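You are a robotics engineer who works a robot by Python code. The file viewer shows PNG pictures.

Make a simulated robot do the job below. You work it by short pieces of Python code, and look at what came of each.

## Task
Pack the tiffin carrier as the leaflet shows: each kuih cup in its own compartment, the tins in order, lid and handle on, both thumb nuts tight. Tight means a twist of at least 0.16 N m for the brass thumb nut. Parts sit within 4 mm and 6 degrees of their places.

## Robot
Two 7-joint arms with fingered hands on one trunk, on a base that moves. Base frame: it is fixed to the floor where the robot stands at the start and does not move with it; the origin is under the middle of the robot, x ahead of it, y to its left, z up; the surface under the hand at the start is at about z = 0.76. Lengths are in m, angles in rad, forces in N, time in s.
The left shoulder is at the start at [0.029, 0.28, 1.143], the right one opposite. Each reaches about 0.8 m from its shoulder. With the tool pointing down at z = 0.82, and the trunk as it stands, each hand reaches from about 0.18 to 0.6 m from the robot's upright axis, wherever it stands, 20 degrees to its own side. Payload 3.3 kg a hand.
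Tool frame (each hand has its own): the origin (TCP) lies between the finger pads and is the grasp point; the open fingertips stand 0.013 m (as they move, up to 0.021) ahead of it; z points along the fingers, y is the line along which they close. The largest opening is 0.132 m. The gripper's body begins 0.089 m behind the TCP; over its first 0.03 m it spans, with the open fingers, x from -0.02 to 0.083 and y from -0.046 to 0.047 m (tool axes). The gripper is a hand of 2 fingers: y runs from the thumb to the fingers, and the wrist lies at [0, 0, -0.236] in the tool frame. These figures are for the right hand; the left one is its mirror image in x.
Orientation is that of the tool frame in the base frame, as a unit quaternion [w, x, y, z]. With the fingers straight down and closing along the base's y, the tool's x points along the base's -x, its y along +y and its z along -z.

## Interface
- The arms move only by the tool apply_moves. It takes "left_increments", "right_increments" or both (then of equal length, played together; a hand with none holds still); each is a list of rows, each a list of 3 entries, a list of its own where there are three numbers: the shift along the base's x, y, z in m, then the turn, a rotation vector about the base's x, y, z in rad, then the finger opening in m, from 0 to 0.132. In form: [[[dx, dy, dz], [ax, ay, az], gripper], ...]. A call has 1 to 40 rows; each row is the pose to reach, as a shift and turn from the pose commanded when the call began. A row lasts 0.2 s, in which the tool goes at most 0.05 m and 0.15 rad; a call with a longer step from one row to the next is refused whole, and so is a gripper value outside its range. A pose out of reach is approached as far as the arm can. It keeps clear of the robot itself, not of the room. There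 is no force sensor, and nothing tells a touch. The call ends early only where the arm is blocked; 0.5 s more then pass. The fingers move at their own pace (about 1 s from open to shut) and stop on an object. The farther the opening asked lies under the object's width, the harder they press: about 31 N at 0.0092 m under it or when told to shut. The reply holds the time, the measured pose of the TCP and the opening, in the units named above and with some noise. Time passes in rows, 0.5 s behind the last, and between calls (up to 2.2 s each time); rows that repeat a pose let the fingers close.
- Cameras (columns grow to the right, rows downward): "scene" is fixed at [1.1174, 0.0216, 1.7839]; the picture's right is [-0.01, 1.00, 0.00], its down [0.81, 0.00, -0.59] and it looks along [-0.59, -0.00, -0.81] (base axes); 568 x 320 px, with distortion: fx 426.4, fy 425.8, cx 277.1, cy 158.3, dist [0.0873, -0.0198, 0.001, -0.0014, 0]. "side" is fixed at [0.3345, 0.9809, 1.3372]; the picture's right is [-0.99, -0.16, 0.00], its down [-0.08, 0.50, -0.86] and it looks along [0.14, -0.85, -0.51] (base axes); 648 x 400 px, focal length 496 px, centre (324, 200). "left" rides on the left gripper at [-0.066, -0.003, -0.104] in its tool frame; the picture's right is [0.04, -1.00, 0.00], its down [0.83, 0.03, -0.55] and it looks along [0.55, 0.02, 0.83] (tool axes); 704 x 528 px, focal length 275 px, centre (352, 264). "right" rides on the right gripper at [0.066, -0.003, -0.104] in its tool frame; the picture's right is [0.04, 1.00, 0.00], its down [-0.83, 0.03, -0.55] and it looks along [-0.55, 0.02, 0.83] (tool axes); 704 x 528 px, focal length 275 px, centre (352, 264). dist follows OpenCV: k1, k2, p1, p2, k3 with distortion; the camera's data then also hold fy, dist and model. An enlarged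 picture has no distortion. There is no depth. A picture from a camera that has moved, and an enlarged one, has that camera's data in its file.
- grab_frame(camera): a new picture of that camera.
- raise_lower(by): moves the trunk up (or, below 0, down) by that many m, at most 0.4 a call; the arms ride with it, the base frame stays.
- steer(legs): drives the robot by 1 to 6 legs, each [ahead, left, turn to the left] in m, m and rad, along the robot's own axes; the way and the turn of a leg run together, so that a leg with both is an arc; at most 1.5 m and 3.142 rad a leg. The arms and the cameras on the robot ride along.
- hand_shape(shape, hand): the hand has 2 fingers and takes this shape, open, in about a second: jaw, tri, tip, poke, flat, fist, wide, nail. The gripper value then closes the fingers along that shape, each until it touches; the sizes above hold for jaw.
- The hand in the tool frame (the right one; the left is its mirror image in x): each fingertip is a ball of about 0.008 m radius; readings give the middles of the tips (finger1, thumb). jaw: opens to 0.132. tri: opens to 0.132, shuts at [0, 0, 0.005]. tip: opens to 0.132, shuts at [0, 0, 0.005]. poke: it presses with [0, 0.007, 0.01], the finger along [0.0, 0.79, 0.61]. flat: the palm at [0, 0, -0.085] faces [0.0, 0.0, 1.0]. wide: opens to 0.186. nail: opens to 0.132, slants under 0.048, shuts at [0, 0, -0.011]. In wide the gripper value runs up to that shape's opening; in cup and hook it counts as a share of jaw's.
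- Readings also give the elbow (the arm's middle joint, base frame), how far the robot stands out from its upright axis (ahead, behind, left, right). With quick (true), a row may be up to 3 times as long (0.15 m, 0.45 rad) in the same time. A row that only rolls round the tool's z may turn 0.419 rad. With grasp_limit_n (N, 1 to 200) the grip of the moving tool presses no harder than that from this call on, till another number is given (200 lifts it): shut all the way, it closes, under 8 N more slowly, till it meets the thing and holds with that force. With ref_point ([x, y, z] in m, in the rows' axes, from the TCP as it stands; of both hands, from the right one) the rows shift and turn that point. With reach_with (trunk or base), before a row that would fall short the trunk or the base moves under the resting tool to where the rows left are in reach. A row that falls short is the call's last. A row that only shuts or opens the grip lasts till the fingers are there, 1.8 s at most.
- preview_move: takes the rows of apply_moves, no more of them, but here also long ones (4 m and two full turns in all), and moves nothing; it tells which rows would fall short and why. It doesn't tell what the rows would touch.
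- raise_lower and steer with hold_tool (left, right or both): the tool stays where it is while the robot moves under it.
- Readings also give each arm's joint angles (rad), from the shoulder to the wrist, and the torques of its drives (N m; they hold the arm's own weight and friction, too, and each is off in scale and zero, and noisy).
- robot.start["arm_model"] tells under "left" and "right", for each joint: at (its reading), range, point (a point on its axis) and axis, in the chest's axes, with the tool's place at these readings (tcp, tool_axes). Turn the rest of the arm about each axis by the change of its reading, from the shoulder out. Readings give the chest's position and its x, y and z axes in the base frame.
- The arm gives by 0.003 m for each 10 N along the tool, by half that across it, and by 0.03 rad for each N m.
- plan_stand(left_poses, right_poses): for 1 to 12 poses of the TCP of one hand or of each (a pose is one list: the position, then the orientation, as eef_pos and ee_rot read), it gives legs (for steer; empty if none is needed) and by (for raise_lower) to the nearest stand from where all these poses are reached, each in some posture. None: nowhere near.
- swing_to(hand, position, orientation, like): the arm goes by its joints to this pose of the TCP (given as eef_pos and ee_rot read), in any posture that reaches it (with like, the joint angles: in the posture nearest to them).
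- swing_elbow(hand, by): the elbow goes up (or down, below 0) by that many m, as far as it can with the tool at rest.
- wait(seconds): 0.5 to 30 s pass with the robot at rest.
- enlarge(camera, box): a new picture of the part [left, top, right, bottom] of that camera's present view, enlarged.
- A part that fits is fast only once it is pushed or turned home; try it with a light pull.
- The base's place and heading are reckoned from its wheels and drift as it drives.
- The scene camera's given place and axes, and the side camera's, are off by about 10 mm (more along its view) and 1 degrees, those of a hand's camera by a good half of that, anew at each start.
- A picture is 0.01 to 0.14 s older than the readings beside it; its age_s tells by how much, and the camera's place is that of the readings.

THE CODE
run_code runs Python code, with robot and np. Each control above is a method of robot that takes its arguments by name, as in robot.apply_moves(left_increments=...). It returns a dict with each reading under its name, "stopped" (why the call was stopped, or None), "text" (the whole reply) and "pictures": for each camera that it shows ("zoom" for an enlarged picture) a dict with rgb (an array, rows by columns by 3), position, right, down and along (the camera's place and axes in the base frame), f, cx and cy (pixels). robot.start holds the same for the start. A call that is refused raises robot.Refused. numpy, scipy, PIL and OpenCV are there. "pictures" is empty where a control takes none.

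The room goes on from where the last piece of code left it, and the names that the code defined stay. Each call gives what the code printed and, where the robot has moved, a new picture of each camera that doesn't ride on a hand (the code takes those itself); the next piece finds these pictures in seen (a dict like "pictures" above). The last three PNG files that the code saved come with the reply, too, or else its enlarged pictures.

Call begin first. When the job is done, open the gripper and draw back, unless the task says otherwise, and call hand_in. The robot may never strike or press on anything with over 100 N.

Request:
begin()

```text
The code runs in /workdir/runs/start0.
time_s: 0.0
left_eef_pos: [0.3776, 0.1575, 0.9974]
left_ee_rot: [-0.001, 0.0, 1.0, -0.001]
left_gripper_width: 0.1316
left_shape: jaw
left_fingertips: [[0.0003, 0.0741, 0.0058], [-0.0004, -0.0746, 0.0049]]
left_joint angles: [2.211, 0.302, -1.777, 1.737, -1.461, 0.555, -1.737]
left_joint torques: [10.99, 1.32, 3.82, -1.57, -0.02, -0.17, -0.09]
left_elbow: [0.2701, 0.3423, 1.2993]
right_eef_pos: [0.3618, -0.1911, 1.0035]
right_ee_rot: [-0.001, 0.0, 1.0, 0.0]
right_gripper_width: 0.132
right_shape: jaw
right_fingertips: [[0.0002, 0.0742, 0.0061], [-0.0001, -0.0736, 0.0046]]
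right_joint angles: [2.283, 0.417, -1.826, 1.878, -1.417, 0.586, 1.428]
right_joint torques: [12.08, -0.33, 5.06, -2.11, 0.02, 0.07, 0.03]
right_elbow: [0.2516, -0.3717, 1.3114]
trunk travel left (down, up): [-0.425, 0.336]
robot x, y, heading: [0.0002, -0.0044, 0.001]
stands out: [0.469, 0.28, 0.399, 0.435]
chest position: [0.0133, -0.0007, 1.1434]
chest axes: [[0.9989, 0.0, -0.0459], [0.0, 1.0, 0.0002], [0.0459, -0.0002, 0.9989]]
at 0 s; pictures: scene, side
```

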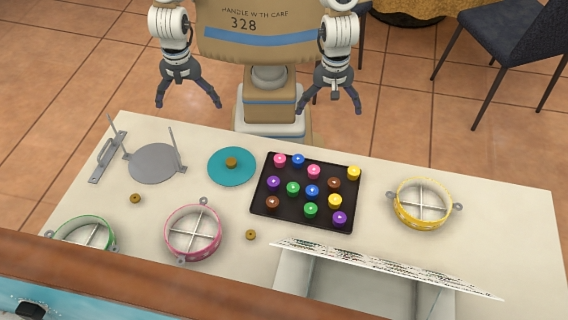

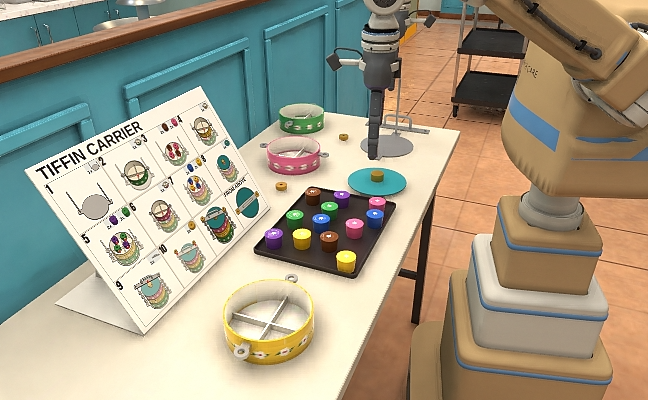

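```python
from PIL import Image
import cv2
def save(p,name,scale=1):
    im=Image.fromarray(np.asarray(p['rgb']).astype(np.uint8))
    if scale!=1: im=im.resize((int(im.width*scale),int(im.height*scale)),Image.LANCZOS)
    im.save(name)
r=robot.enlarge(camera='side',box=[20,80,280,340]); print(r['text']); print(r['pictures']['zoom']['rgb'].shape); save(r['pictures']['zoom'],'a.png')
r=robot.grab_frame(camera='left'); print(r['text']); save(r['pictures']['left'],'b.png')
r=robot.grab_frame(camera='right'); save(r['pictures']['right'],'c.png')
print({k:v for k,v in r['pictures']['right'].items() if k!='rgb'})
print(robot.start.keys()); print(robot.start['arm_model'])
```

```text
1.54 times; it has an f, cx and cy of its own
(400, 648, 3)
taken
{'position': array([ 0.2965, -0.1934,  1.1052]), 'right': array([-3.950e-02,  9.992e-01, -3.000e-04]), 'down': array([0.833 , 0.0331, 0.5523]), 'along': array([ 0.5518,  0.0216, -0.8337]), 'f': 274.8, 'cx': 352.0, 'cy': 264.0, 'age_s': 0.038}
dict_keys(['stopped', 'text', 'time_s', 'left_eef_pos', 'left_ee_rot', 'left_gripper_width', 'left_shape', 'left_fingertips', 'left_joint angles', 'left_joint torques', 'left_elbow', 'right_eef_pos', 'right_ee_rot', 'right_gripper_width', 'right_shape', 'right_fingertips', 'right_joint angles', 'right_joint torques', 'right_elbow', 'trunk travel left (down, up)', 'robot x, y, heading', 'stands out', 'chest position', 'chest axes', 'pictures', 'arm_model'])
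{'left': {'at': [2.21151, 0.30229, -1.77657, 1.7359, -1.46084, 0.55571, -1.73625], 'range': [[-1.15192, 2.96706], [-0.40143, 2.56563], [-2.56563, 2.56563], [0.03491, 2.51327], [-1.46608, 1.46608], [-2.00713, 2.00713], [-3.00197, 3.00197]], 'point': [[0.0155, 0.2144, 0.0008], [0.0155, 0.2805, 0.0008], [0.0822, 0.3065, 0.0509], [0.2478, 0.3407, 0.1681], [0.3154, 0.1525, 0.1678], [0.3551, 0.1586, 0.1096], [0.3578, 0.1586, 0.0546]], 'axis': [[0.0, -1.0, 0.0002], [-0.6008, 0.0002, 0.7994], [-0.7631, -0.2978, -0.5735], [0.5396, 0.1949, -0.8191], [-0.8112, -0.1401, -0.5677], [-0.1648, 0.9863, -0.0079], [-0.0487, -0.0001, 0.9988]], 'slides': [False, False, False, False, False, False, False], 'tcp': [0.3666, 0.1587, -0.1265], 'tool_axes': [[-0.9988, -0.0003, -0.0487], [-0.0003, 1.0, 0.0001], [0.0487, 0.0001, -0.9988]]}, 'right': {'at': [2.28272, 0.41783, -1.82492, 1.8785, -1.41756, 0.58556, 1.42785], 'range': [[-1.15192, 2.96706], [-0.40143, 2.56563], [-2.56563, 2.56563], [0.03491, 2.51327], [-1.46608, 1.46608], [-2.00713, 2.00713], [-3.00197, 3.00197]], 'point': [[0.0155, -0.2139, 0.0009], [0.0155, -0.28, 0.0009], [0.0757, -0.3154, 0.0533], [0.2294, -0.373, 0.1775], [0.2976, -0.1851, 0.1711], [0.3392, -0.1908, 0.114], [0.3418, -0.1908, 0.0591]], 'axis': [[0.0, -1.0, 0.0002], [0.6562, -0.0002, -0.7546], [0.6897, -0.4056, 0.5999], [-0.5582, 0.2299, 0.7972], [0.797, -0.1186, 0.5922], [0.1428, 0.9897, 0.006], [0.0486, -0.001, -0.9988]], 'slides': [False, False, False, False, False, False, False], 'tcp': [0.3507, -0.191, -0.122], 'tool_axes': [[-0.9988, 0.0005, -0.0486], [0.0005, 1.0, -0.0009], [0.0486, -0.001, -0.9988]]}}
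at 0 s; pictures: a.png, b.png, c.png
```

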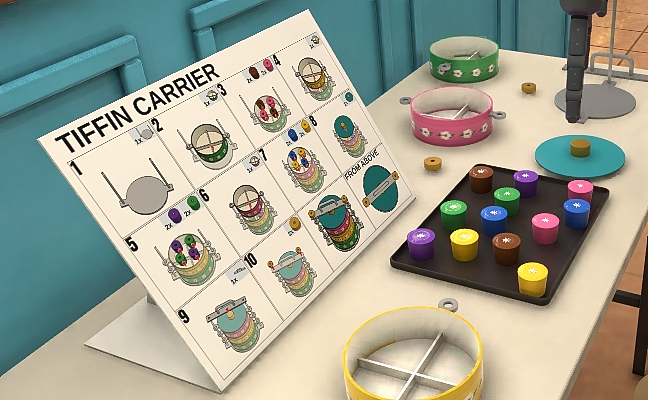

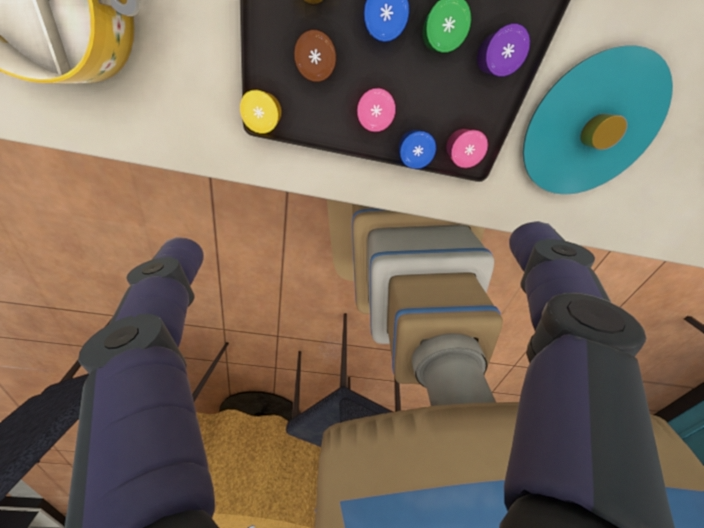

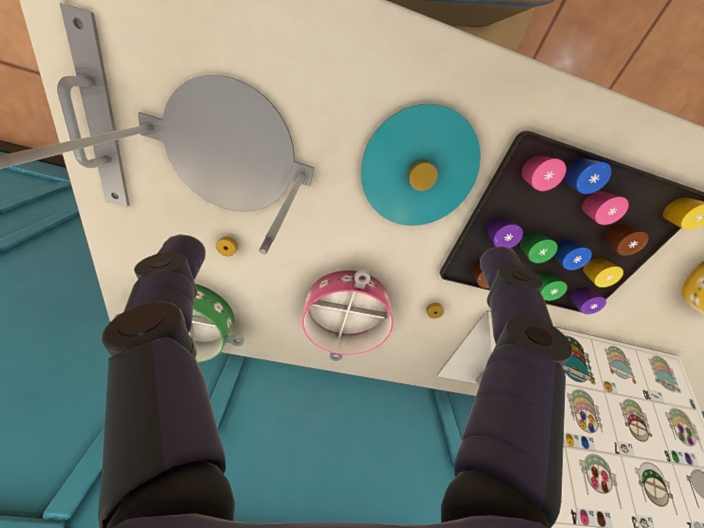

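```python
import time
def zoom(cam,box,name=None,scale=1):
    r=robot.enlarge(camera=cam,box=box); p=r['pictures']['zoom']
    if name: save(p,name,scale)
    return p
zoom('side',[105,95,235,195],'a.png',1.5)
zoom('side',[75,175,205,275],'b.png',1.5)
zoom('side',[155,140,275,260],'c.png',1.5)
```

```text
at 0 s; pictures: a.png, b.png, c.png
```

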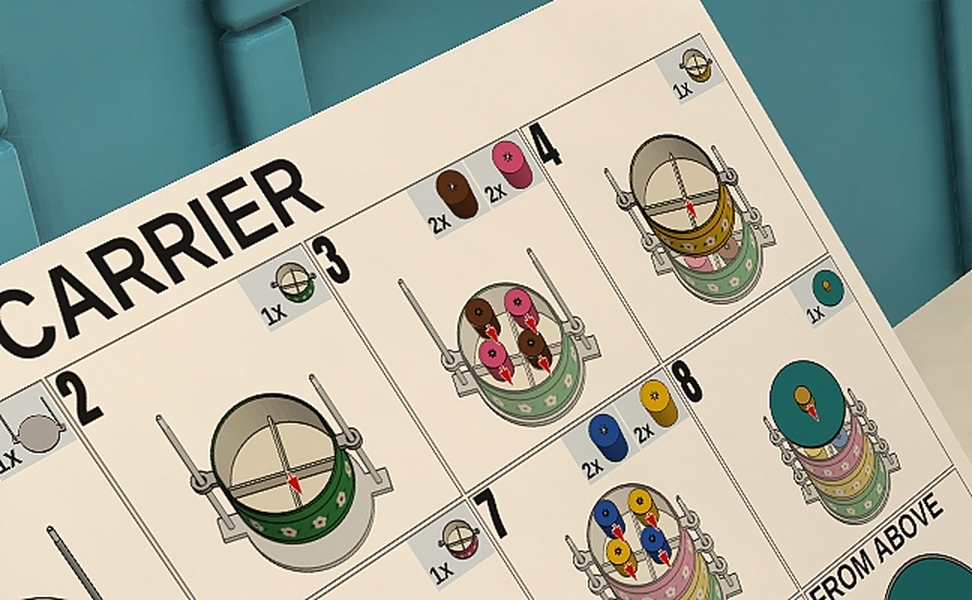

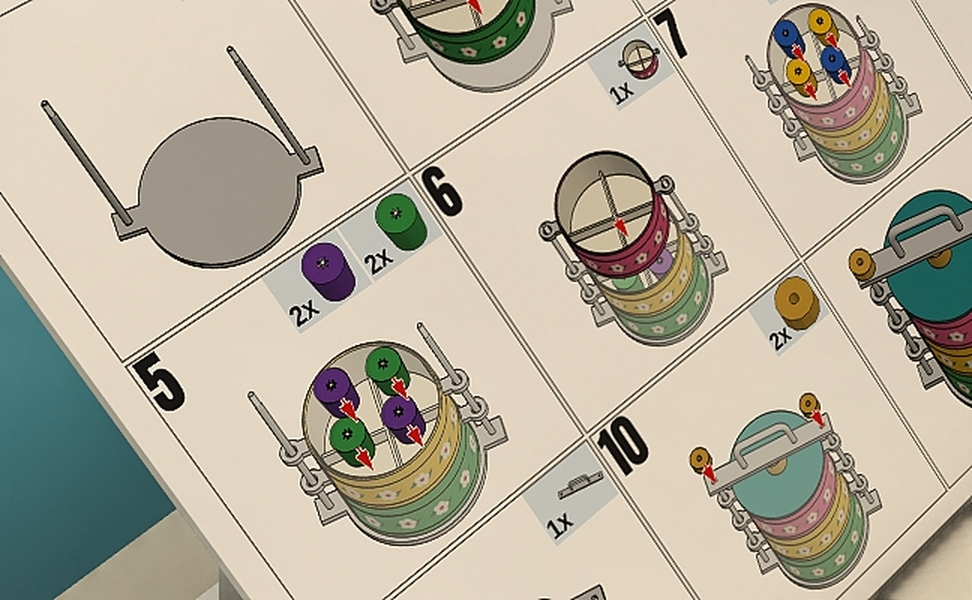

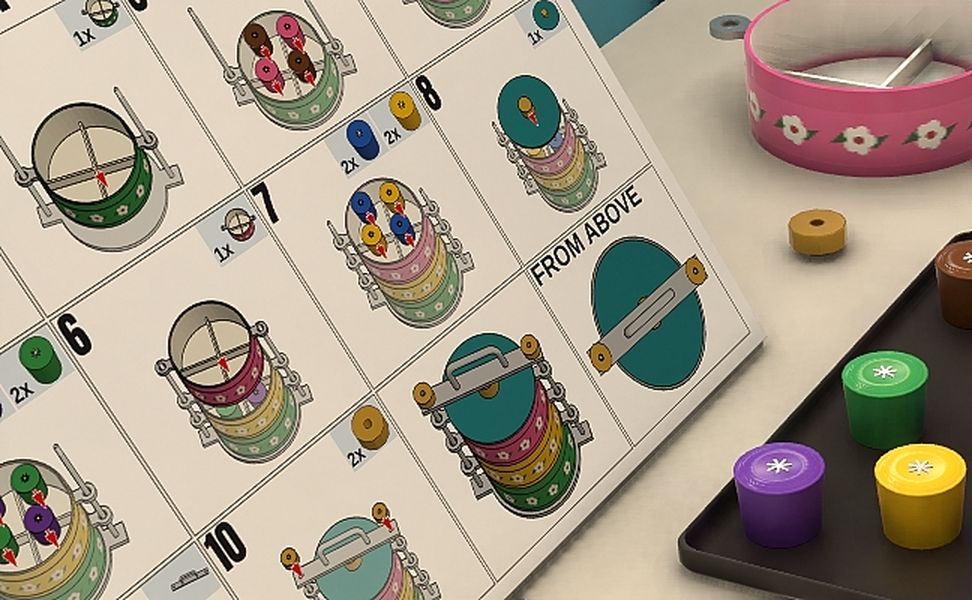

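```python
def montage(ps,name,cols=2,scale=1):
    ims=[np.asarray(p['rgb'] if isinstance(p,dict) else p).astype(np.uint8) for p in ps]
    h=max(i.shape[0] for i in ims); w=max(i.shape[1] for i in ims)
    rows=(len(ims)+cols-1)//cols
    M=np.zeros((rows*h,cols*w,3),np.uint8)
    for k,i in enumerate(ims):
        M[(k//cols)*h:(k//cols)*h+i.shape[0],(k%cols)*w:(k%cols)*w+i.shape[1]]=i
    im=Image.fromarray(M)
    if scale!=1: im=im.resize((int(im.width*scale),int(im.height*scale)),Image.LANCZOS)
    im.save(name)
ps=[zoom('side',[135,115,215,175]),zoom('side',[80,205,160,270]),zoom('side',[165,150,235,210]),zoom('side',[115,255,195,320])]
montage(ps,'a.png')
ps=[zoom('scene',[70,100,210,210]),zoom('scene',[30,190,240,280]),zoom('scene',[200,135,380,245]),zoom('scene',[370,160,480,245])]
montage(ps,'b.png',scale=1.3)
ps=[zoom('side',[340,80,450,170]),zoom('side',[250,95,360,200]),zoom('side',[330,150,420,215]),zoom('side',[200,260,340,375])]
montage(ps,'c.png')
```

```text
at 0 s; pictures: a.png, b.png, c.png
```

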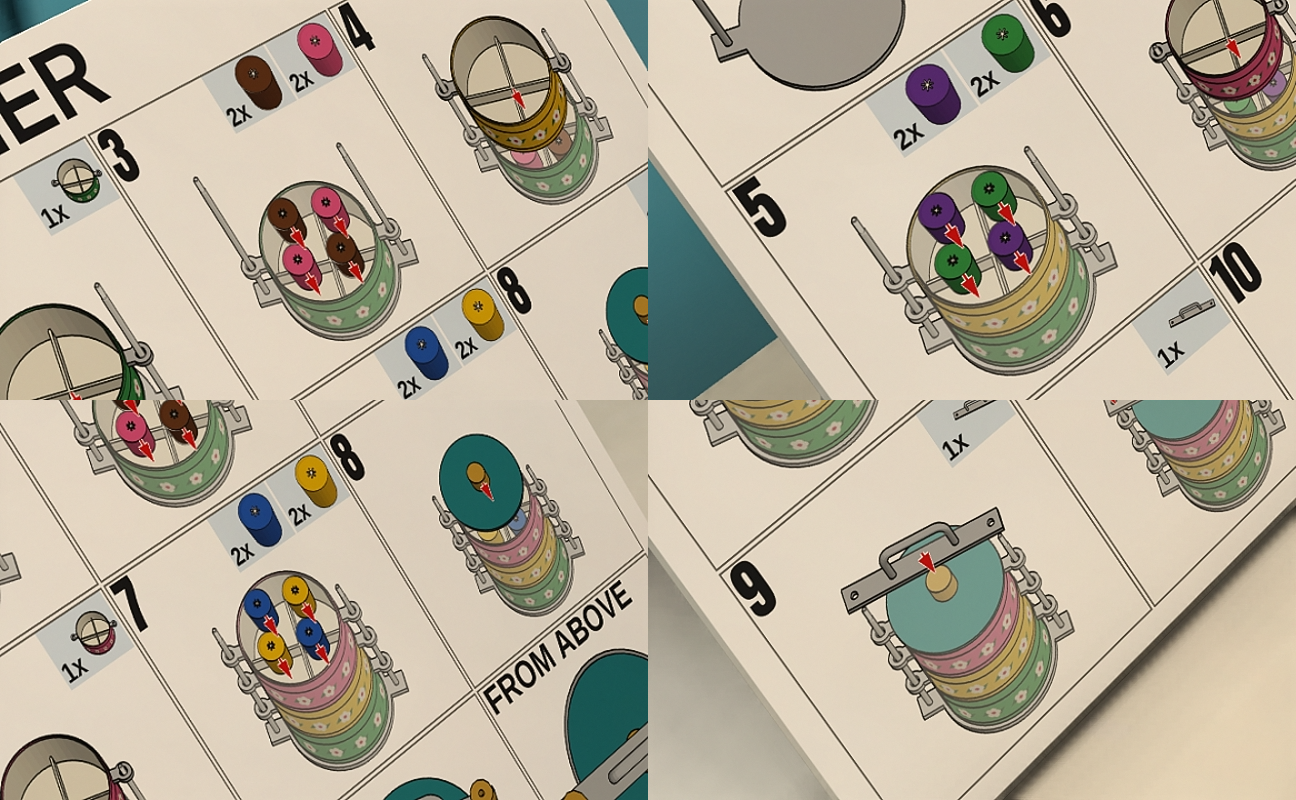

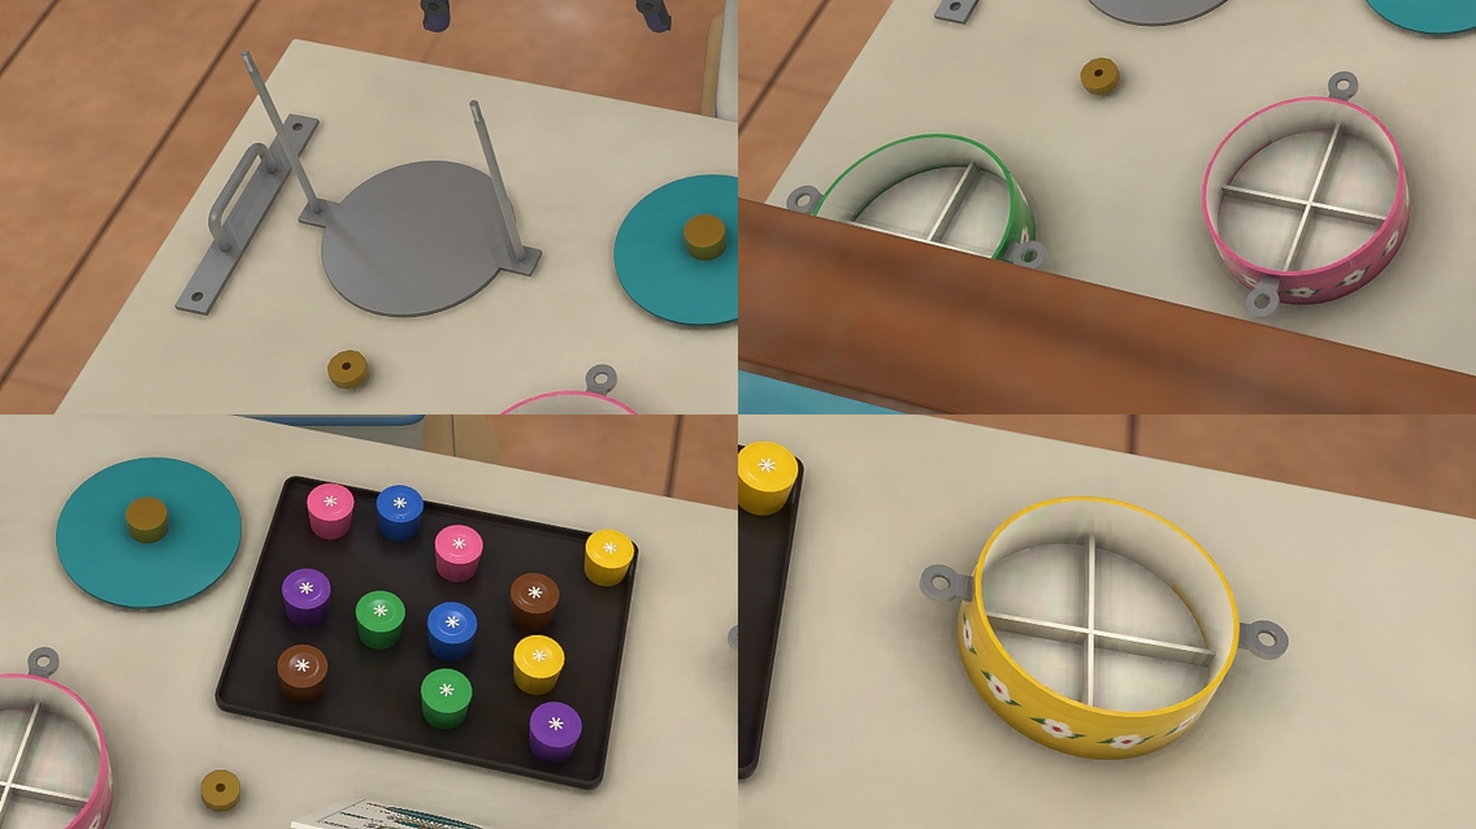

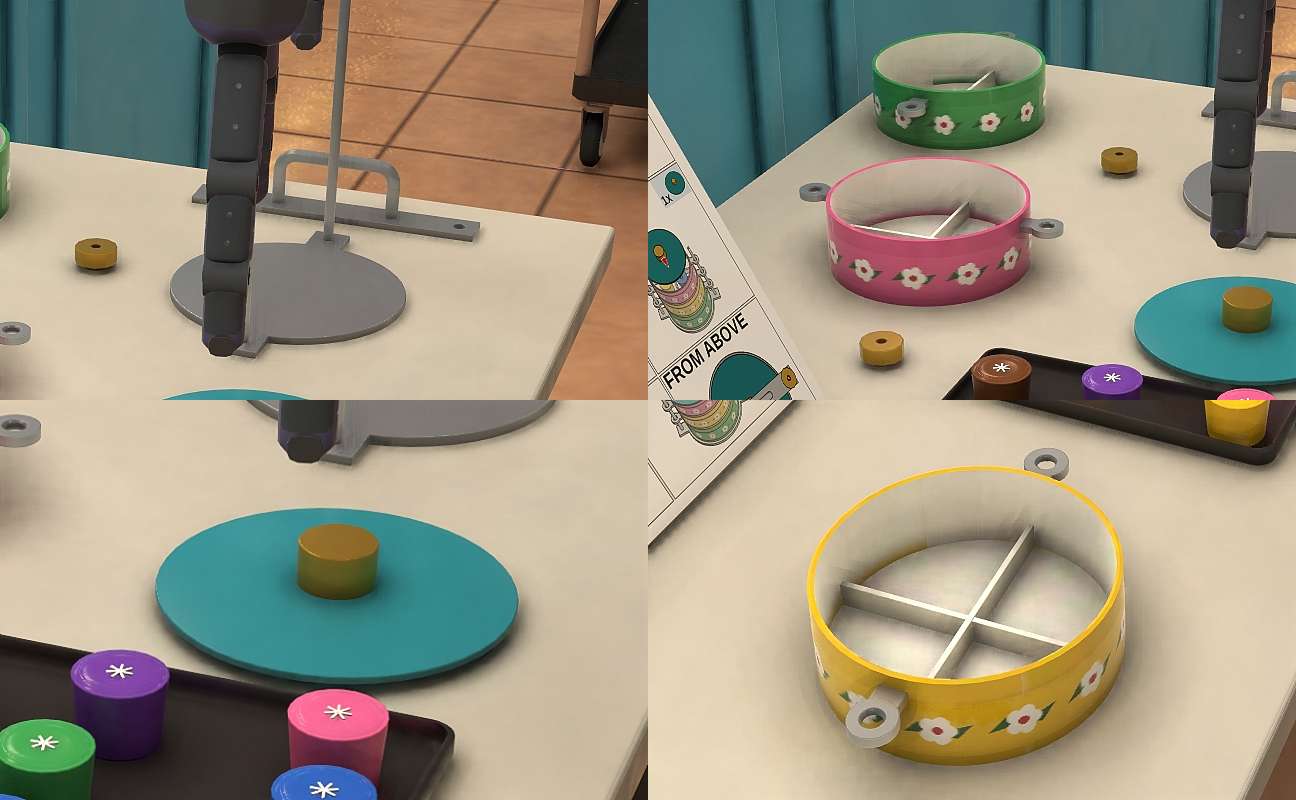

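```python
from scipy.spatial.transform import Rotation as Rot
from scipy.optimize import least_squares
np.set_printoptions(precision=4,suppress=True,linewidth=150)
def ray(p,u,v):
    x=(u-p['cx'])/p['f']; y=(v-p['cy'])/p.get('fy',p['f'])
    if 'dist' in p and p['dist'] is not None:
        K=np.array([[p['f'],0,p['cx']],[0,p.get('fy',p['f']),p['cy']],[0,0,1]])
        x,y=cv2.undistortPoints(np.array([[[u,v]]],float),K,np.array(p['dist'],float))[0,0]
    d=np.array(p['right'])*x+np.array(p['down'])*y+np.array(p['along'])
    return np.array(p['position'],float),d/np.linalg.norm(d)
def onz(p,u,v,z):
    o,d=ray(p,u,v); return o+d*(z-o[2])/d[2]
def proj(p,X):
    X=np.atleast_2d(X)-np.array(p['position'])
    x=X@np.array(p['right']); y=X@np.array(p['down']); z=X@np.array(p['along'])
    x=x/z;y=y/z
    if 'dist' in p and p['dist'] is not None:
        k1,k2,p1,p2,k3=p['dist']; r2=x*x+y*y; k=1+k1*r2+k2*r2**2+k3*r2**3
        x,y=x*k+2*p1*x*y+p2*(r2+2*x*x),y*k+p1*(r2+2*y*y)+2*p2*x*y
    return np.c_[p['cx']+p['f']*x,p['cy']+p.get('fy',p['f'])*y]
def tri(rays):
    A=np.zeros((3,3));b=np.zeros(3)
    for o,d in rays:
        M=np.eye(3)-np.outer(d,d);A+=M;b+=M@o
    X=np.linalg.solve(A,b)
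    return X,[float(np.linalg.norm(np.cross(X-o,d))) for o,d in rays]
S0=robot.start['pictures']
print({k:{a:b for a,b in v.items() if a!='rgb'} for k,v in S0.items()})
R0=robot.grab_frame(camera='right')['pictures']['right']; L0=robot.grab_frame(camera='left')['pictures']['left']
pts={'nut1':[(135,197.5),(343.5,135),(227,245)],'nut2':[(250.5,233.5),(281.5,185),(436,311)],'knob':[(231,160.5),(377.5,173.5),(423.5,177)],
'pink1':[(280,157.5),(377.5,200.5),(549,175)],'yel1':[(354,170),(346,255),(691,212)],'purp2':[(339,216),(273,234),(592,305)]}
for k,(a,b,c) in pts.items():
    print(k,tri([ray(S0['scene'],*a),ray(S0['side'],*b),ray(R0,*c)]))
for k,uv in {'rodtopA':(109.5,116),'rodtopB':(169.5,128)}.items(): print(k,ray(S0['scene'],*uv))
for k,uv in {'rodbaseA':(127,155),'rodbaseB':(181,168),'h1':(122,133.5),'h2':(95,179),'tabcorner':(121,110),'tabcorner2':(551,190),'lid':(231,166)}.items(): print(k,onz(S0['scene'],*uv,0.765))
for k,uv in {'yelear1':(389.5,194),'yelear2':(459,206),'pinkear1':(203.5,201),'pinkear2':(181,260),'grear1':(48,234),'grear2':(114,248.5)}.items(): print(k,onz(S0['scene'],*uv,0.80))
```

```text
{'scene': {'position': array([1.1174, 0.0216, 1.7839]), 'right': array([-0.0058,  1.    ,  0.    ]), 'down': array([ 0.8085,  0.0047, -0.5884]), 'along': array([-0.5884, -0.0034, -0.8086]), 'f': 426.4, 'cx': 277.1, 'cy': 158.3, 'fy': 425.8, 'dist': array([ 0.0873, -0.0198,  0.001 , -0.0014,  0.    ]), 'model': 'radial', 'age_s': 0.021}, 'right': {'position': array([ 0.2965, -0.1934,  1.1052]), 'right': array([-0.0395,  0.9992, -0.0003]), 'down': array([0.833 , 0.0331, 0.5523]), 'along': array([ 0.5518,  0.0216, -0.8337]), 'f': 274.8, 'cx': 352.0, 'cy': 264.0, 'age_s': 0.038}, 'left': {'position': array([0.4439, 0.1559, 1.1014]), 'right': array([-0.0402, -0.9992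, -0.0014]), 'down': array([-0.8329,  0.0328,  0.5525]), 'along': array([-0.552 ,  0.0234, -0.8336]), 'f': 274.8, 'cx': 352.0, 'cy': 264.0, 'age_s': 0.025}, 'side': {'position': array([0.3345, 0.9809, 1.3372]), 'right': array([-0.987 , -0.1605,  0.    ]), 'down': array([-0.0814,  0.5004, -0.862 ]), 'along': array([ 0.1383, -0.8508, -0.507 ]), 'f': 495.8, 'cx': 324.0, 'cy': 200.0, 'age_s': 0.033}}
nut1 (array([ 0.5013, -0.3727,  0.7559]), [0.004665055407833247, 0.005872654200389325, 0.00464692628220266])
nut2 (array([ 0.6114, -0.0455,  0.7595]), [0.007438700866905397, 0.005629333954238712, 0.007096154189093241])
knob (array([ 0.3851, -0.1113,  0.7742]), [0.007831655512497022, 0.006480838067591642, 0.006944807018407304])
pink1 (array([0.3758, 0.031 , 0.7809]), [0.008789235823734802, 0.006599964515411162, 0.006900160077935228])
yel1 (array([0.4176, 0.2384, 0.7771]), [0.005971486475851034, 0.0043290537048106025, 0.002915521503184412])
purp2 (array([0.5701, 0.1873, 0.7789]), [0.005868426680860134, 0.004511817547842307, 0.006253394805888501])
rodtopA (array([1.1174, 0.0216, 1.7839]), array([-0.618 , -0.3632, -0.6973]))
rodtopB (array([1.1174, 0.0216, 1.7839]), array([-0.6234, -0.2462, -0.7422]))
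rodbaseA [ 0.3663 -0.4237  0.765 ]
rodbaseB [ 0.4123 -0.2604  0.765 ]
h1 [ 0.2849 -0.4557  0.765 ]
h2 [ 0.4507 -0.4938  0.765 ]
tabcorner [ 0.1886 -0.4794  0.765 ]
tabcorner2 [0.4781 0.7655 0.765 ]
lid [ 0.4045 -0.1168  0.765 ]
yelear1 [0.5178 0.3189 0.8   ]
yelear2 [0.5522 0.4922 0.8   ]
pinkear1 [ 0.5426 -0.1767  0.8   ]
pinkear2 [ 0.7062 -0.2123  0.8   ]
grear1 [ 0.6358 -0.5465  0.8   ]
grear2 [ 0.6757 -0.3782  0.8   ]
at 0 s; pictures: none, as the robot has not moved
```

```python
r=robot.grab_frame(camera='right'); print(r.keys())
for i in range(4):
    r=robot.wait(seconds=0.5); print(r['time_s'],r['right_eef_pos'],r['right_ee_rot'],r['right_joint torques'],r['robot x, y, heading'])
for i in range(4):
    p=robot.grab_frame(camera='right')['pictures']['right']; print(p['position'],p['right'],p['along'])
p=zoom('right',[200,100,320,190]); print({k:v for k,v in p.items() if k!='rgb'},p['rgb'].shape)
print(r['text'])
down=[0,0,1,0]
for nm,P in {'green':[0.655,-0.46,0.78],'pink':[0.625,-0.195,0.78],'frame':[0.389,-0.342,0.78],'yelcup':[0.418,0.238,0.78],'purp':[0.57,0.187,0.78],'handle':[0.368,-0.475,0.79],'yeltin':[0.535,0.405,0.78]}.items():
    d=np.array(P)-np.array(r['right_eef_pos'])
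    print(nm,robot.preview_move(right_increments=[[list(d),[0,0,0],0.05]])['text'])
    print('   stand',robot.plan_stand(right_poses=[P+down])['text'])
```

```text
dict_keys(['stopped', 'text', 'taken', 'pictures'])
0.5 [0.3621, -0.1914, 1.0032] [-0.001, 0.0, 1.0, 0.0] [12.38, -0.34, 5.1, -1.87, 0.01, 0.08, 0.05] [0.0002, -0.0044, 0.001]
1.0 [0.3621, -0.1913, 1.0032] [-0.001, 0.0, 1.0, 0.0] [12.21, -0.16, 5.08, -1.99, 0.01, 0.1, 0.04] [0.0002, -0.0044, 0.001]
1.5 [0.3621, -0.1913, 1.0032] [-0.001, 0.0, 1.0, 0.0] [12.13, -0.12, 5.13, -1.97, -0.02, 0.08, 0.04] [0.0002, -0.0044, 0.001]
2.0 [0.3621, -0.1913, 1.0032] [-0.001, 0.0, 1.0, 0.0] [12.29, -0.33, 5.14, -2.05, 0.01, 0.09, 0.04] [0.0002, -0.0044, 0.001]
[ 0.297  -0.1937  1.105 ] [-0.0396  0.9992 -0.0001] [ 0.551   0.0217 -0.8343]
[ 0.297  -0.1937  1.105 ] [-0.0396  0.9992 -0.0001] [ 0.551   0.0217 -0.8343]
[ 0.297  -0.1937  1.105 ] [-0.0396  0.9992 -0.0001] [ 0.551   0.0217 -0.8343]
[ 0.297  -0.1937  1.105 ] [-0.0396  0.9992 -0.0001] [ 0.551   0.0217 -0.8343]
{'position': array([ 0.297 , -0.1937,  1.105 ]), 'right': array([-0.0396,  0.9992, -0.0001]), 'down': array([0.8336, 0.033 , 0.5515]), 'along': array([ 0.551 ,  0.0217, -0.8343]), 'f': 1612.3, 'cx': 891.7, 'cy': 962.1, 'age_s': 0.044} (528, 704, 3)
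time_s: 2.0
left_eef_pos: [0.378, 0.1573, 0.9972]
left_ee_rot: [-0.001, 0.0, 1.0, -0.001]
left_gripper_width: 0.1316
left_shape: jaw
left_fingertips: [[0.0003, 0.0741, 0.0058], [-0.0004, -0.0746, 0.0049]]
left_joint angles: [2.211, 0.3, -1.778, 1.731, -1.461, 0.557, -1.738]
left_joint torques: [11.11, 1.59, 3.53, -1.78, 0.01, -0.14, -0.07]
left_elbow: [0.2701, 0.3423, 1.2993]
right_eef_pos: [0.3621, -0.1913, 1.0032]
right_ee_rot: [-0.001, 0.0, 1.0, 0.0]
right_gripper_width: 0.132
right_shape: jaw
right_fingertips: [[0.0002, 0.0742, 0.0061], [-0.0001, -0.0736, 0.0046]]
right_joint angles: [2.281, 0.417, -1.826, 1.876, -1.417, 0.586, 1.424]
right_joint torques: [12.29, -0.33, 5.14, -2.05, 0.01, 0.09, 0.04]
right_elbow: [0.2516, -0.3717, 1.3114]
trunk travel left (down, up): [-0.425, 0.336]
robot x, y, heading: [0.0002, -0.0044, 0.001]
stands out: [0.469, 0.28, 0.398, 0.435]
chest position: [0.0133, -0.0007, 1.1434]
chest axes: [[0.9989, 0.0, -0.0459], [0.0, 1.0, 0.0002], [0.0459, -0.0002, 0.9989]]
green right hand would fall short: row 1 (row 1: joint 3 at its end (1 is at the shoulder); short by 0.174 m and 0.0 rad; no clear posture reaches the last pose from here; it does with the base 0.2 m ahead and 0.0 to the left; with reach_with the robot looks for a place from which the rows are in reach)
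right fingertips at the last pose, as now bent (base frame): [[0.654, -0.386, 0.776], [0.653, -0.534, 0.776]]
   stand legs: [[0.15, 0.0, 0.0], [0.0, 0.0, 0.262]]
by: -0.1
pink right hand would fall short: row 1 (row 1: joint 3 at its end (1 is at the shoulder); short by 0.105 m and 0.0 rad; no clear posture reaches the last pose from here; it does with the base 0.1 m ahead and 0.0 to the left; it does with the tool turned by [0.0, -0.524, 0.0] rad about the base axes; with reach_with the robot looks for a place from which the rows are in reach)
right fingertips at the last pose, as now bent (base frame): [[0.624, -0.121, 0.776], [0.623, -0.269, 0.776]]
   stand legs: [[0.15, 0.0, 0.0]]
by: -0.1
frame every row is in reach
right fingertips at the last pose, as now bent (base frame): [[0.388, -0.268, 0.776], [0.387, -0.416, 0.776]]
   stand legs: []
by: 0.0
yelcup right hand would fall short: row 1 (row 1: the arm would meet the robot's body; short by 0.265 m and 0.0 rad; no clear posture reaches the last pose from here; it does with the base 0.0 m ahead and 0.3 to the left; with reach_with the robot looks for a place from which the rows are in reach)
right fingertips at the last pose, as now bent (base frame): [[0.417, 0.312, 0.776], [0.416, 0.164, 0.776]]
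   stand legs: [[0.075, 0.225, 0.0]]
by: 0.0
purp right hand would fall short: row 1 (row 1: the arm would meet the robot's body; short by 0.282 m and 0.0 rad; no clear posture reaches the last pose from here; it does with the base 0.212 m ahead and 0.212 to the left; with reach_with the robot looks for a place from which the rows are in reach)
right fingertips at the last pose, as now bent (base frame): [[0.569, 0.261, 0.776], [0.568, 0.113, 0.776]]
   stand legs: [[0.15, 0.3, 0.0]]
by: 0.0
handle every row is in reach
right fingertips at the last pose, as now bent (base frame): [[0.367, -0.401, 0.786], [0.366, -0.549, 0.786]]
   stand legs: []
by: 0.0
yeltin right hand would fall short: row 1 (row 1: the arm would meet the robot's body; short by 0.465 m and 0.0 rad; no clear posture reaches the last pose from here; it does with the base 0.0 m ahead and 0.6 to the left and the trunk moved by -0.15; with reach_with the robot looks for a place from which the rows are in reach)
right fingertips at the last pose, as now bent (base frame): [[0.534, 0.479, 0.776], [0.533, 0.331, 0.776]]
   stand legs: [[0.15, 0.45, 0.0]]
by: 0.0
at 2 s; pictures: scene, side, 031_zoom.png
```

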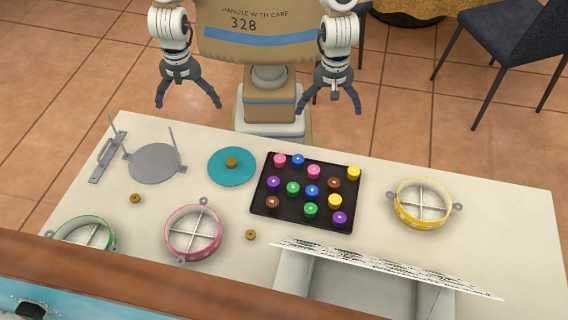

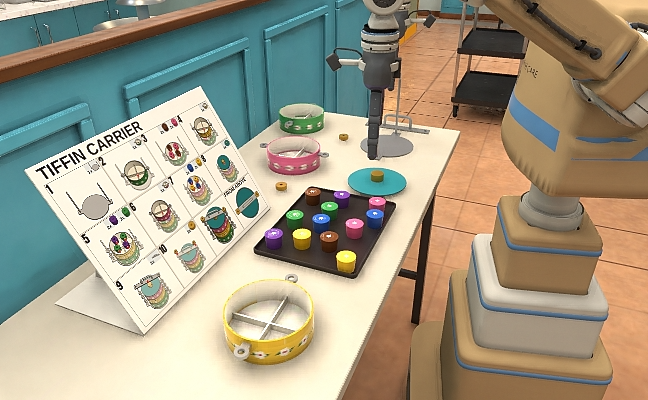

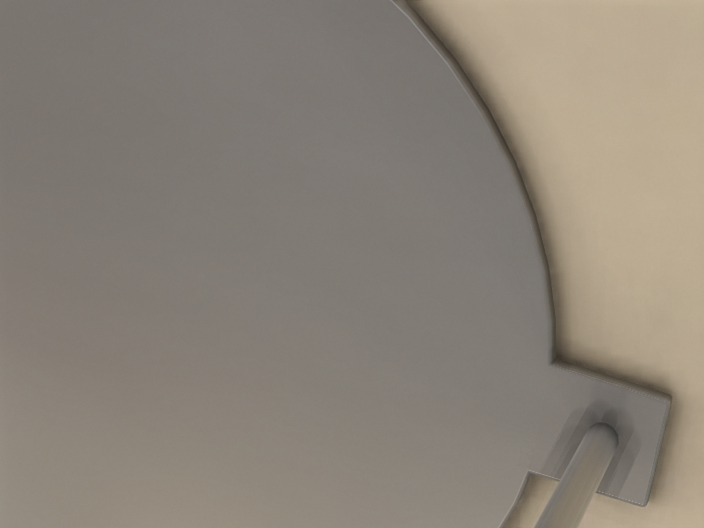

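```python
sd=S0['side']; sc=S0['scene']
print('leg foot',onz(sd,416,322,0.0))
for uv in [(460,130),(352,395)]: print('table edge',onz(sd,*uv,0.755))
for uv in [(272,115),(0,325)]: print('table far edge',onz(sd,*uv,0.755))
# counter rail: the edge seen in both cameras, intersect the planes
def plane(p,a,b):
    o,d1=ray(p,*a);_,d2=ray(p,*b);n=np.cross(d1,d2);return n/np.linalg.norm(n),o
n1,o1=plane(sc,(0,228),(390,319)); 
for a,b in [((0,68),(230,5)),((0,85),(250,6))]:
    n2,o2=plane(sd,a,b)
    for y in [-0.6,-0.3,0,0.3]:
        A=np.array([[n1[0],n1[2]],[n2[0],n2[2]]]);bb=np.array([n1@o1-n1[1]*y,n2@o2-n2[1]*y]);print('rail',y,np.linalg.solve(A,bb))
zoom('side',[380,180,648,400],'a.png',1.3)
zoom('left',[300,180,520,400],'b.png')
st=r
for z in [0.79,0.98]:
  print('z',z)
  for x in np.arange(0.65,0.19,-0.05):
    s=''
    for y in np.arange(-0.7,0.21,0.05):
        d=np.array([x,y,z])-np.array(st['right_eef_pos'])
        t=robot.preview_move(right_increments=[[list(d),[0,0,0],0.05]])['text']
        s+=' #' if 'every row is in reach' in t else (' p' if 'another posture' in t or 'other posture' in t else ' .')
    print('%.2f'%x,s)
```

```text
leg foot [ 0.2139 -0.4276  0.    ]
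table edge [ 0.1517 -0.478   0.755 ]
table edge [0.3693 0.5246 0.755 ]
table far edge [ 0.749  -0.5098  0.755 ]
table far edge [0.9476 0.4828 0.755 ]
rail -0.6 [0.7419 1.1157]
rail -0.3 [0.8136 1.118 ]
rail 0 [0.8853 1.1202]
rail 0.3 [0.9569 1.1225]
rail -0.6 [0.7372 1.1019]
rail -0.3 [0.8079 1.1014]
rail 0 [0.8786 1.1009]
rail 0.3 [0.9494 1.1004]
z 0.79
0.65  . . . . . . . . . . . . . . . . . . .
0.60  . . . . . . . . . . . . . . . . . . .
0.55  . . . . . p p p # # p p p . . . . . .
0.50  . . . p # # # # # # # # # . . . . . .
0.45  . . p # # # # # # # # # # # . . . . .
0.40  . p # # # # # # # # # # # # # . . . .
0.35  p # # # # # # # # # # # # # # . . . .
0.30  # # # # # # # # # # # # # # # . . . .
0.25  p # # # # # # # # # # # # # # . . . .
0.20  p p p p p # # . . . . # # # . . . . .
z 0.98
0.65  . . . . . . . . . . . . . . . . . . .
0.60  . . . . . . . . . . . . . . . . . . .
0.55  . . . . . p p p p p p p p . . . . . .
0.50  . . . p p p # # # # # # # . . . . . .
0.45  . p p p # # # # # # # # # . . . . . .
0.40  p p p p # # # # # # # # # # . . . . .
0.35  p p p p p # # # # # # # # # # . . . .
0.30  p p p p p p # # # # # # # # # . . . .
0.25  p p p p p p # # # # # # # # # . . . .
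0.20  p p p p p p . . . . . . . . . . . . .
at 2 s; pictures: scene, side, a.png, b.png
```

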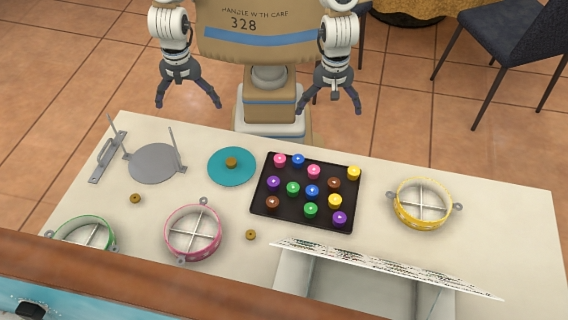

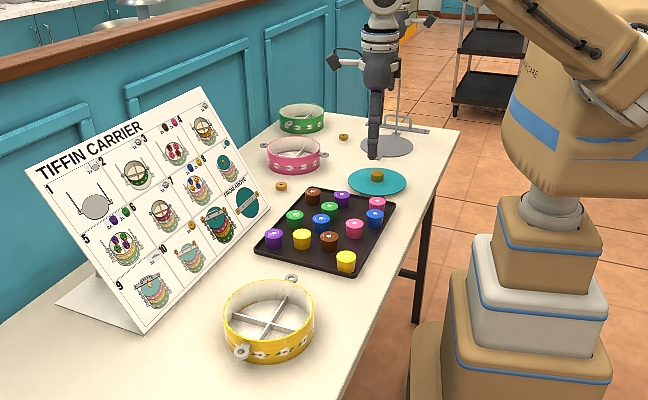

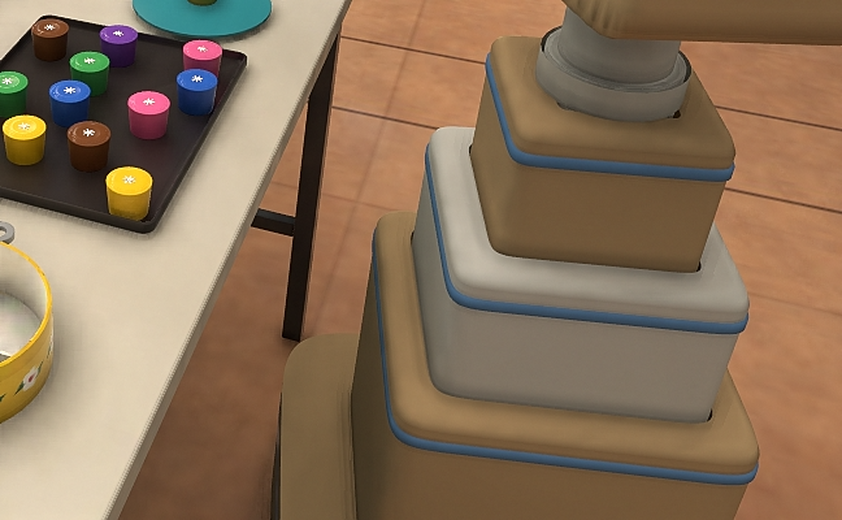

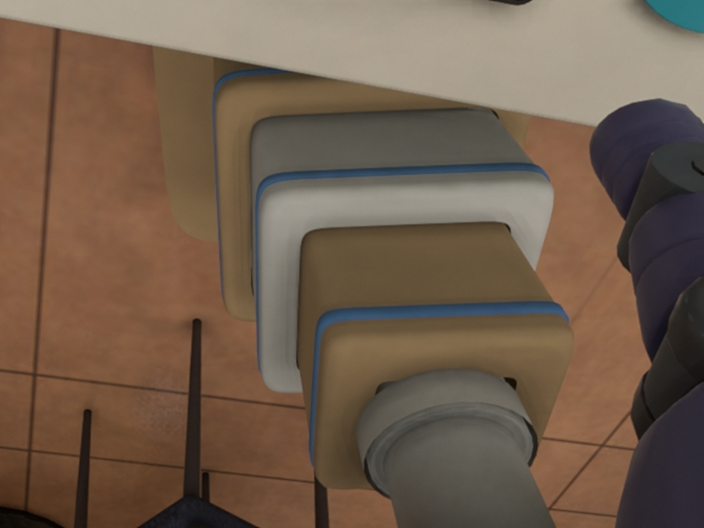

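```python
ST=[r]
def upd(r):
    if 'right_eef_pos' in r: ST[0]=r
    if r.get('stopped'): print('STOPPED:',r['stopped'])
    return r
def q2R(q): return Rot.from_quat([q[1],q[2],q[3],q[0]]).as_matrix()
def R2q(R):
    q=Rot.from_matrix(R).as_quat(); return [float(q[3]),float(q[0]),float(q[1]),float(q[2])]
def Rz(a): return Rot.from_rotvec([0,0,a]).as_matrix()
def Rv(v): return Rot.from_rotvec(v).as_matrix()
RD=np.diag([-1.,1,-1])
def Rdown(yaw,pitch=0,roll=0):
    # pitch>0: fingers lean toward the tool's -x (the way the right camera looks)
    return Rz(yaw)@Rv([0,-pitch,0])@Rv([roll,0,0])@RD
def pose(h='right'):
    s=ST[0]; return np.array(s[h+'_eef_pos'],float),q2R(s[h+'_ee_rot'])
GR={'right':0.132,'left':0.132}
def rows_for(dp,rv,g,v=0.03,w=0.12,hold=0,ease=True):
    dp=np.array(dp,float);rv=np.array(rv,float)
    n=max(1,int(np.ceil(max(np.linalg.norm(dp)/v,np.linalg.norm(rv)/w))))
    if ease and n>=2:
        s=np.r_[0.4,np.ones(n-1),0.6] ; s=np.cumsum(s)/s.sum()
    else: s=np.arange(1,n+1)/n
    s=list(s)+[1.0]*hold
    return [[list(map(float,dp*a)),list(map(float,rv*a)),float(g)] for a in s]
def rel(dp=(0,0,0),rv=(0,0,0),g=None,h='right',v=0.03,w=0.12,hold=0,**kw):
    if g is not None: GR[h]=g
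    rows=rows_for(dp,rv,GR[h],v,w,hold)
    if len(rows)>40:
        r=rel(np.array(dp)/2,np.array(rv)/2,None,h,v,w,0,**kw)
        if r['stopped']: return r
        return rel(np.array(dp)/2,np.array(rv)/2,None,h,v,w,hold,**kw)
    return upd(robot.apply_moves(**{h+'_increments':rows},**kw))
def delta(P,R,h):
    p0,R0_=pose(h)
    dp=np.zeros(3) if P is None else np.array(P,float)-p0
    rv=np.zeros(3) if R is None else Rot.from_matrix(R@R0_.T).as_rotvec()
    return dp,rv
def check(P,R,h='right'):
    dp,rv=delta(P,R,h)
    return robot.preview_move(**{h+'_increments':rows_for(dp,rv,GR[h],0.05,0.15,ease=False)[:40]})['text'].split('\n')[0]
def go(P=None,R=None,g=None,h='right',v=0.03,w=0.12,hold=0,safe=True,**kw):
    if safe:
        t=check(P,R,h)
        if 'every row is in reach' not in t: raise RuntimeError(t)
    dp,rv=delta(P,R,h)
    r=rel(dp,rv,g,h,v,w,hold,**kw)
    if r['stopped']: raise RuntimeError(r['stopped'])
    return r
def show(h='right'):
    s=ST[0];p,R=pose(h)
    print(h,'t',s['time_s'],'p',p,'yaw %.2f'%np.degrees(np.arctan2(-R[0,1],R[1,1])),'z',R[:,2],'g',s[h+'_gripper_width'],'q',s[h+'_joint angles'])
def cam(h='right'): return robot.grab_frame(camera=h)['pictures'][h]
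go([0.30,0.38,1.05],Rdown(0),h='left'); show('left')
CAL=[]
def snap():
    upd(robot.wait(seconds=0.5)); p=cam(); P,R=pose(); CAL.append((p,P,R))
    Rc=np.c_[p['right'],p['down'],p['along']]
    print(P,'camtool',R.T@(p['position']-P),'base',p['position']-P-R@np.array([0.066,-0.003,-0.104]),(R.T@Rc).ravel())
    return p
snap()
go([0.40,-0.10,1.0],Rdown(0)); snap()
go([0.42,-0.10,0.98],Rdown(np.radians(45))); p1=snap()
go([0.45,-0.10,0.95],Rdown(np.radians(90))); p2=snap(); show()
save(p1,'a.png');save(p2,'b.png')
```

```text
left t 5.1 p [0.2967 0.3815 1.0527] yaw 0.00 z [-0.002 -0.002 -1.   ] g 0.1316 q [2.89, 0.848, -2.4, 2.07, -1.484, 0.754, -2.229]
[ 0.3617 -0.19    1.0027] camtool [ 0.0655 -0.0016 -0.1036] base [ 0.0005  0.0014 -0.0004] [ 0.0407 -0.8325 -0.5525  0.9992  0.0334  0.0234 -0.001  -0.553   0.8332]
[ 0.401  -0.0981  0.9985] camtool [ 0.0662 -0.0033 -0.1038] base [-0.0002 -0.0003 -0.0002] [ 0.0416 -0.8324 -0.5527  0.9992  0.0328  0.0259 -0.0035 -0.5533  0.833 ]
[ 0.417  -0.1002  0.9825] camtool [ 0.0674 -0.0049 -0.1028] base [ 0.0003 -0.0023 -0.0012] [ 0.043  -0.8324 -0.5526  0.999   0.0376  0.0213  0.003  -0.553   0.8332]
[ 0.4513 -0.1018  0.951 ] camtool [ 0.0669 -0.0033 -0.1032] base [ 0.0003 -0.0009 -0.0008] [ 0.0421 -0.8336 -0.5506  0.9991  0.0347  0.0239 -0.0008 -0.5511  0.8344]
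right t 13.1 p [ 0.4513 -0.1018  0.951 ] yaw 90.24 z [-0.      0.0028 -1.    ] g 0.132 q [2.26, -0.068, -2.316, 1.346, -0.92, 0.794, -0.143]
at 13 s; pictures: scene, side, a.png, b.png
```

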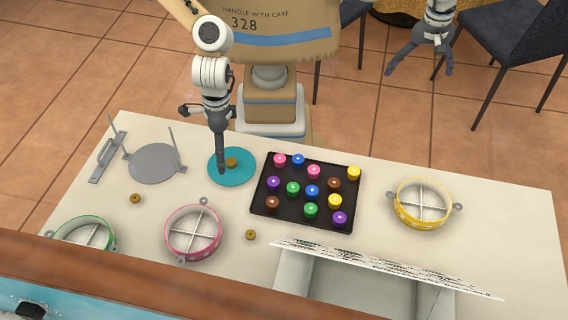

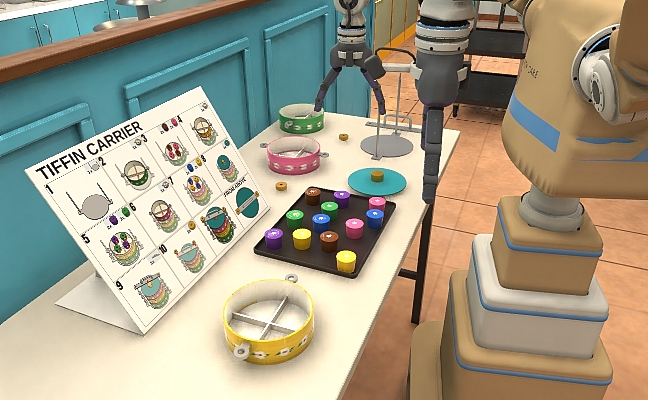

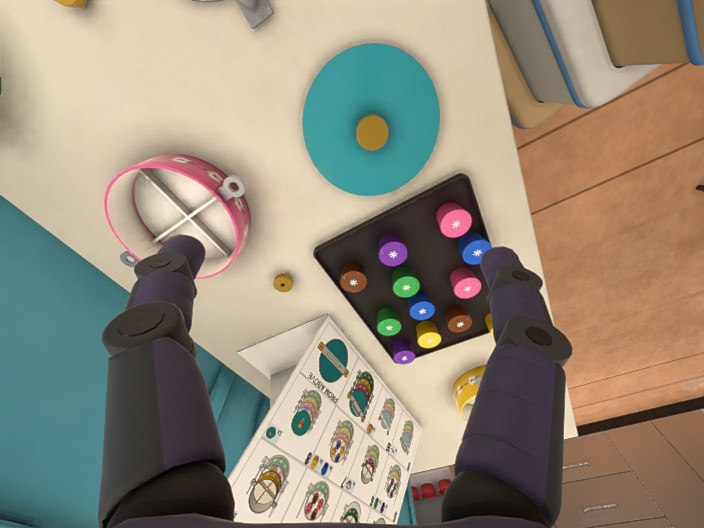

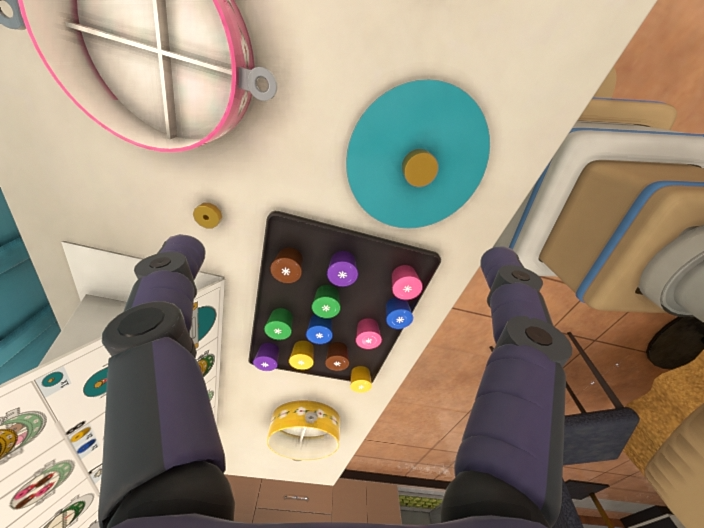

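```python
print([c[0]['position'] for c in CAL])
D=np.radians
views=[([0.42,-0.04,0.92],90,0,0),([0.40,-0.04,0.90],60,0,0),([0.46,-0.04,0.90],120,0,0),([0.42,-0.04,0.92],90,20,0),([0.42,-0.04,0.92],90,-15,0),
([0.42,-0.05,0.93],150,0,0),([0.42,-0.05,0.93],90,0,20),([0.42,-0.05,0.93],90,0,-20),([0.38,-0.04,0.92],20,0,0),([0.40,-0.04,0.94],-20,0,0)]
for P,y,pt,rl in views:
    R=Rdown(D(y),D(pt),D(rl))
    t=check(P,R)
    if 'every row is in reach' in t:
        go(P,R); snap()
    else: print(P,y,pt,rl,t[:150])
montage([c[0] for c in CAL[4:]],'a.png',cols=3,scale=0.6); show()
```

```text
[array([ 0.2964, -0.1914,  1.1064]), array([ 0.335 , -0.101 ,  1.1024]), array([ 0.3731, -0.1516,  1.0853]), array([ 0.4549, -0.169 ,  1.054 ])]
[ 0.4196 -0.0391  0.9197] camtool [ 0.0665 -0.0033 -0.1019] base [ 0.0003 -0.0005 -0.0021] [ 0.0405 -0.8333 -0.5513  0.9992  0.0335  0.0227 -0.0005 -0.5518  0.8339]
[ 0.4014 -0.0436  0.9   ] camtool [ 0.0667 -0.0025 -0.1035] base [-0.0008 -0.0003 -0.0005] [ 0.0415 -0.8316 -0.5538  0.9991  0.0356  0.0216  0.0019 -0.5542  0.8324]
[ 0.4522 -0.0375  0.8995] camtool [ 0.0668 -0.004  -0.1045] base [ 0.0013 -0.0003  0.0005] [ 0.0405 -0.8316 -0.5539  0.9992  0.0331  0.0234 -0.001  -0.5543  0.8322]
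[ 0.4215 -0.0412  0.9203] camtool [ 0.0672 -0.0038 -0.1038] base [ 0.0008 -0.0011 -0.0006] [ 0.0395 -0.8321 -0.5532  0.9992  0.0339  0.0204  0.0018 -0.5535  0.8328]
[0.42, -0.04, 0.92] 90 -15 0 right hand would fall short: row 4, 5 (row 4: the arm would meet the robot's body; short by 0.0 m and 0.07 rad; no clear posture reaches the last pose
[ 0.4203 -0.0496  0.9298] camtool [ 0.068  -0.0022 -0.1032] base [ 0.0013 -0.0017 -0.0008] [ 0.0403 -0.8317 -0.5538  0.9992  0.0353  0.0197  0.0032 -0.5542  0.8324]
[0.42, -0.05, 0.93] 90 0 20 right hand would fall short: row 3, 4, 5, 6, 7, 8 (row 3: the arm would meet the robot's body; short by 0.0 m and 0.105 rad; the last pose is in reach
[ 0.4177 -0.052   0.9311] camtool [ 0.0668 -0.0029 -0.1035] base [ 0.0001 -0.0008 -0.0005] [ 0.04   -0.8313 -0.5544  0.9993  0.035   0.0198  0.0029 -0.5548  0.832 ]
[ 0.3815 -0.039   0.9195] camtool [ 0.0657 -0.0033 -0.1024] base [ 0.0004 -0.0002 -0.0016] [ 0.0415 -0.8316 -0.554   0.9992  0.0344  0.0231 -0.0002 -0.5544  0.8323]
[ 0.4005 -0.0388  0.9414] camtool [ 0.0655 -0.0043 -0.1033] base [ 0.     -0.0014 -0.0007] [ 0.0427 -0.8317 -0.5534  0.999   0.0342  0.0257 -0.0024 -0.5541  0.8325]
right t 33.1 p [ 0.4005 -0.0388  0.9414] yaw -19.81 z [-0.0007 -0.0039 -1.    ] g 0.132 q [2.128, -0.12, -1.948, 1.367, -1.244, 0.585, 1.829]
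at 33 s; pictures: scene, side, a.png
```

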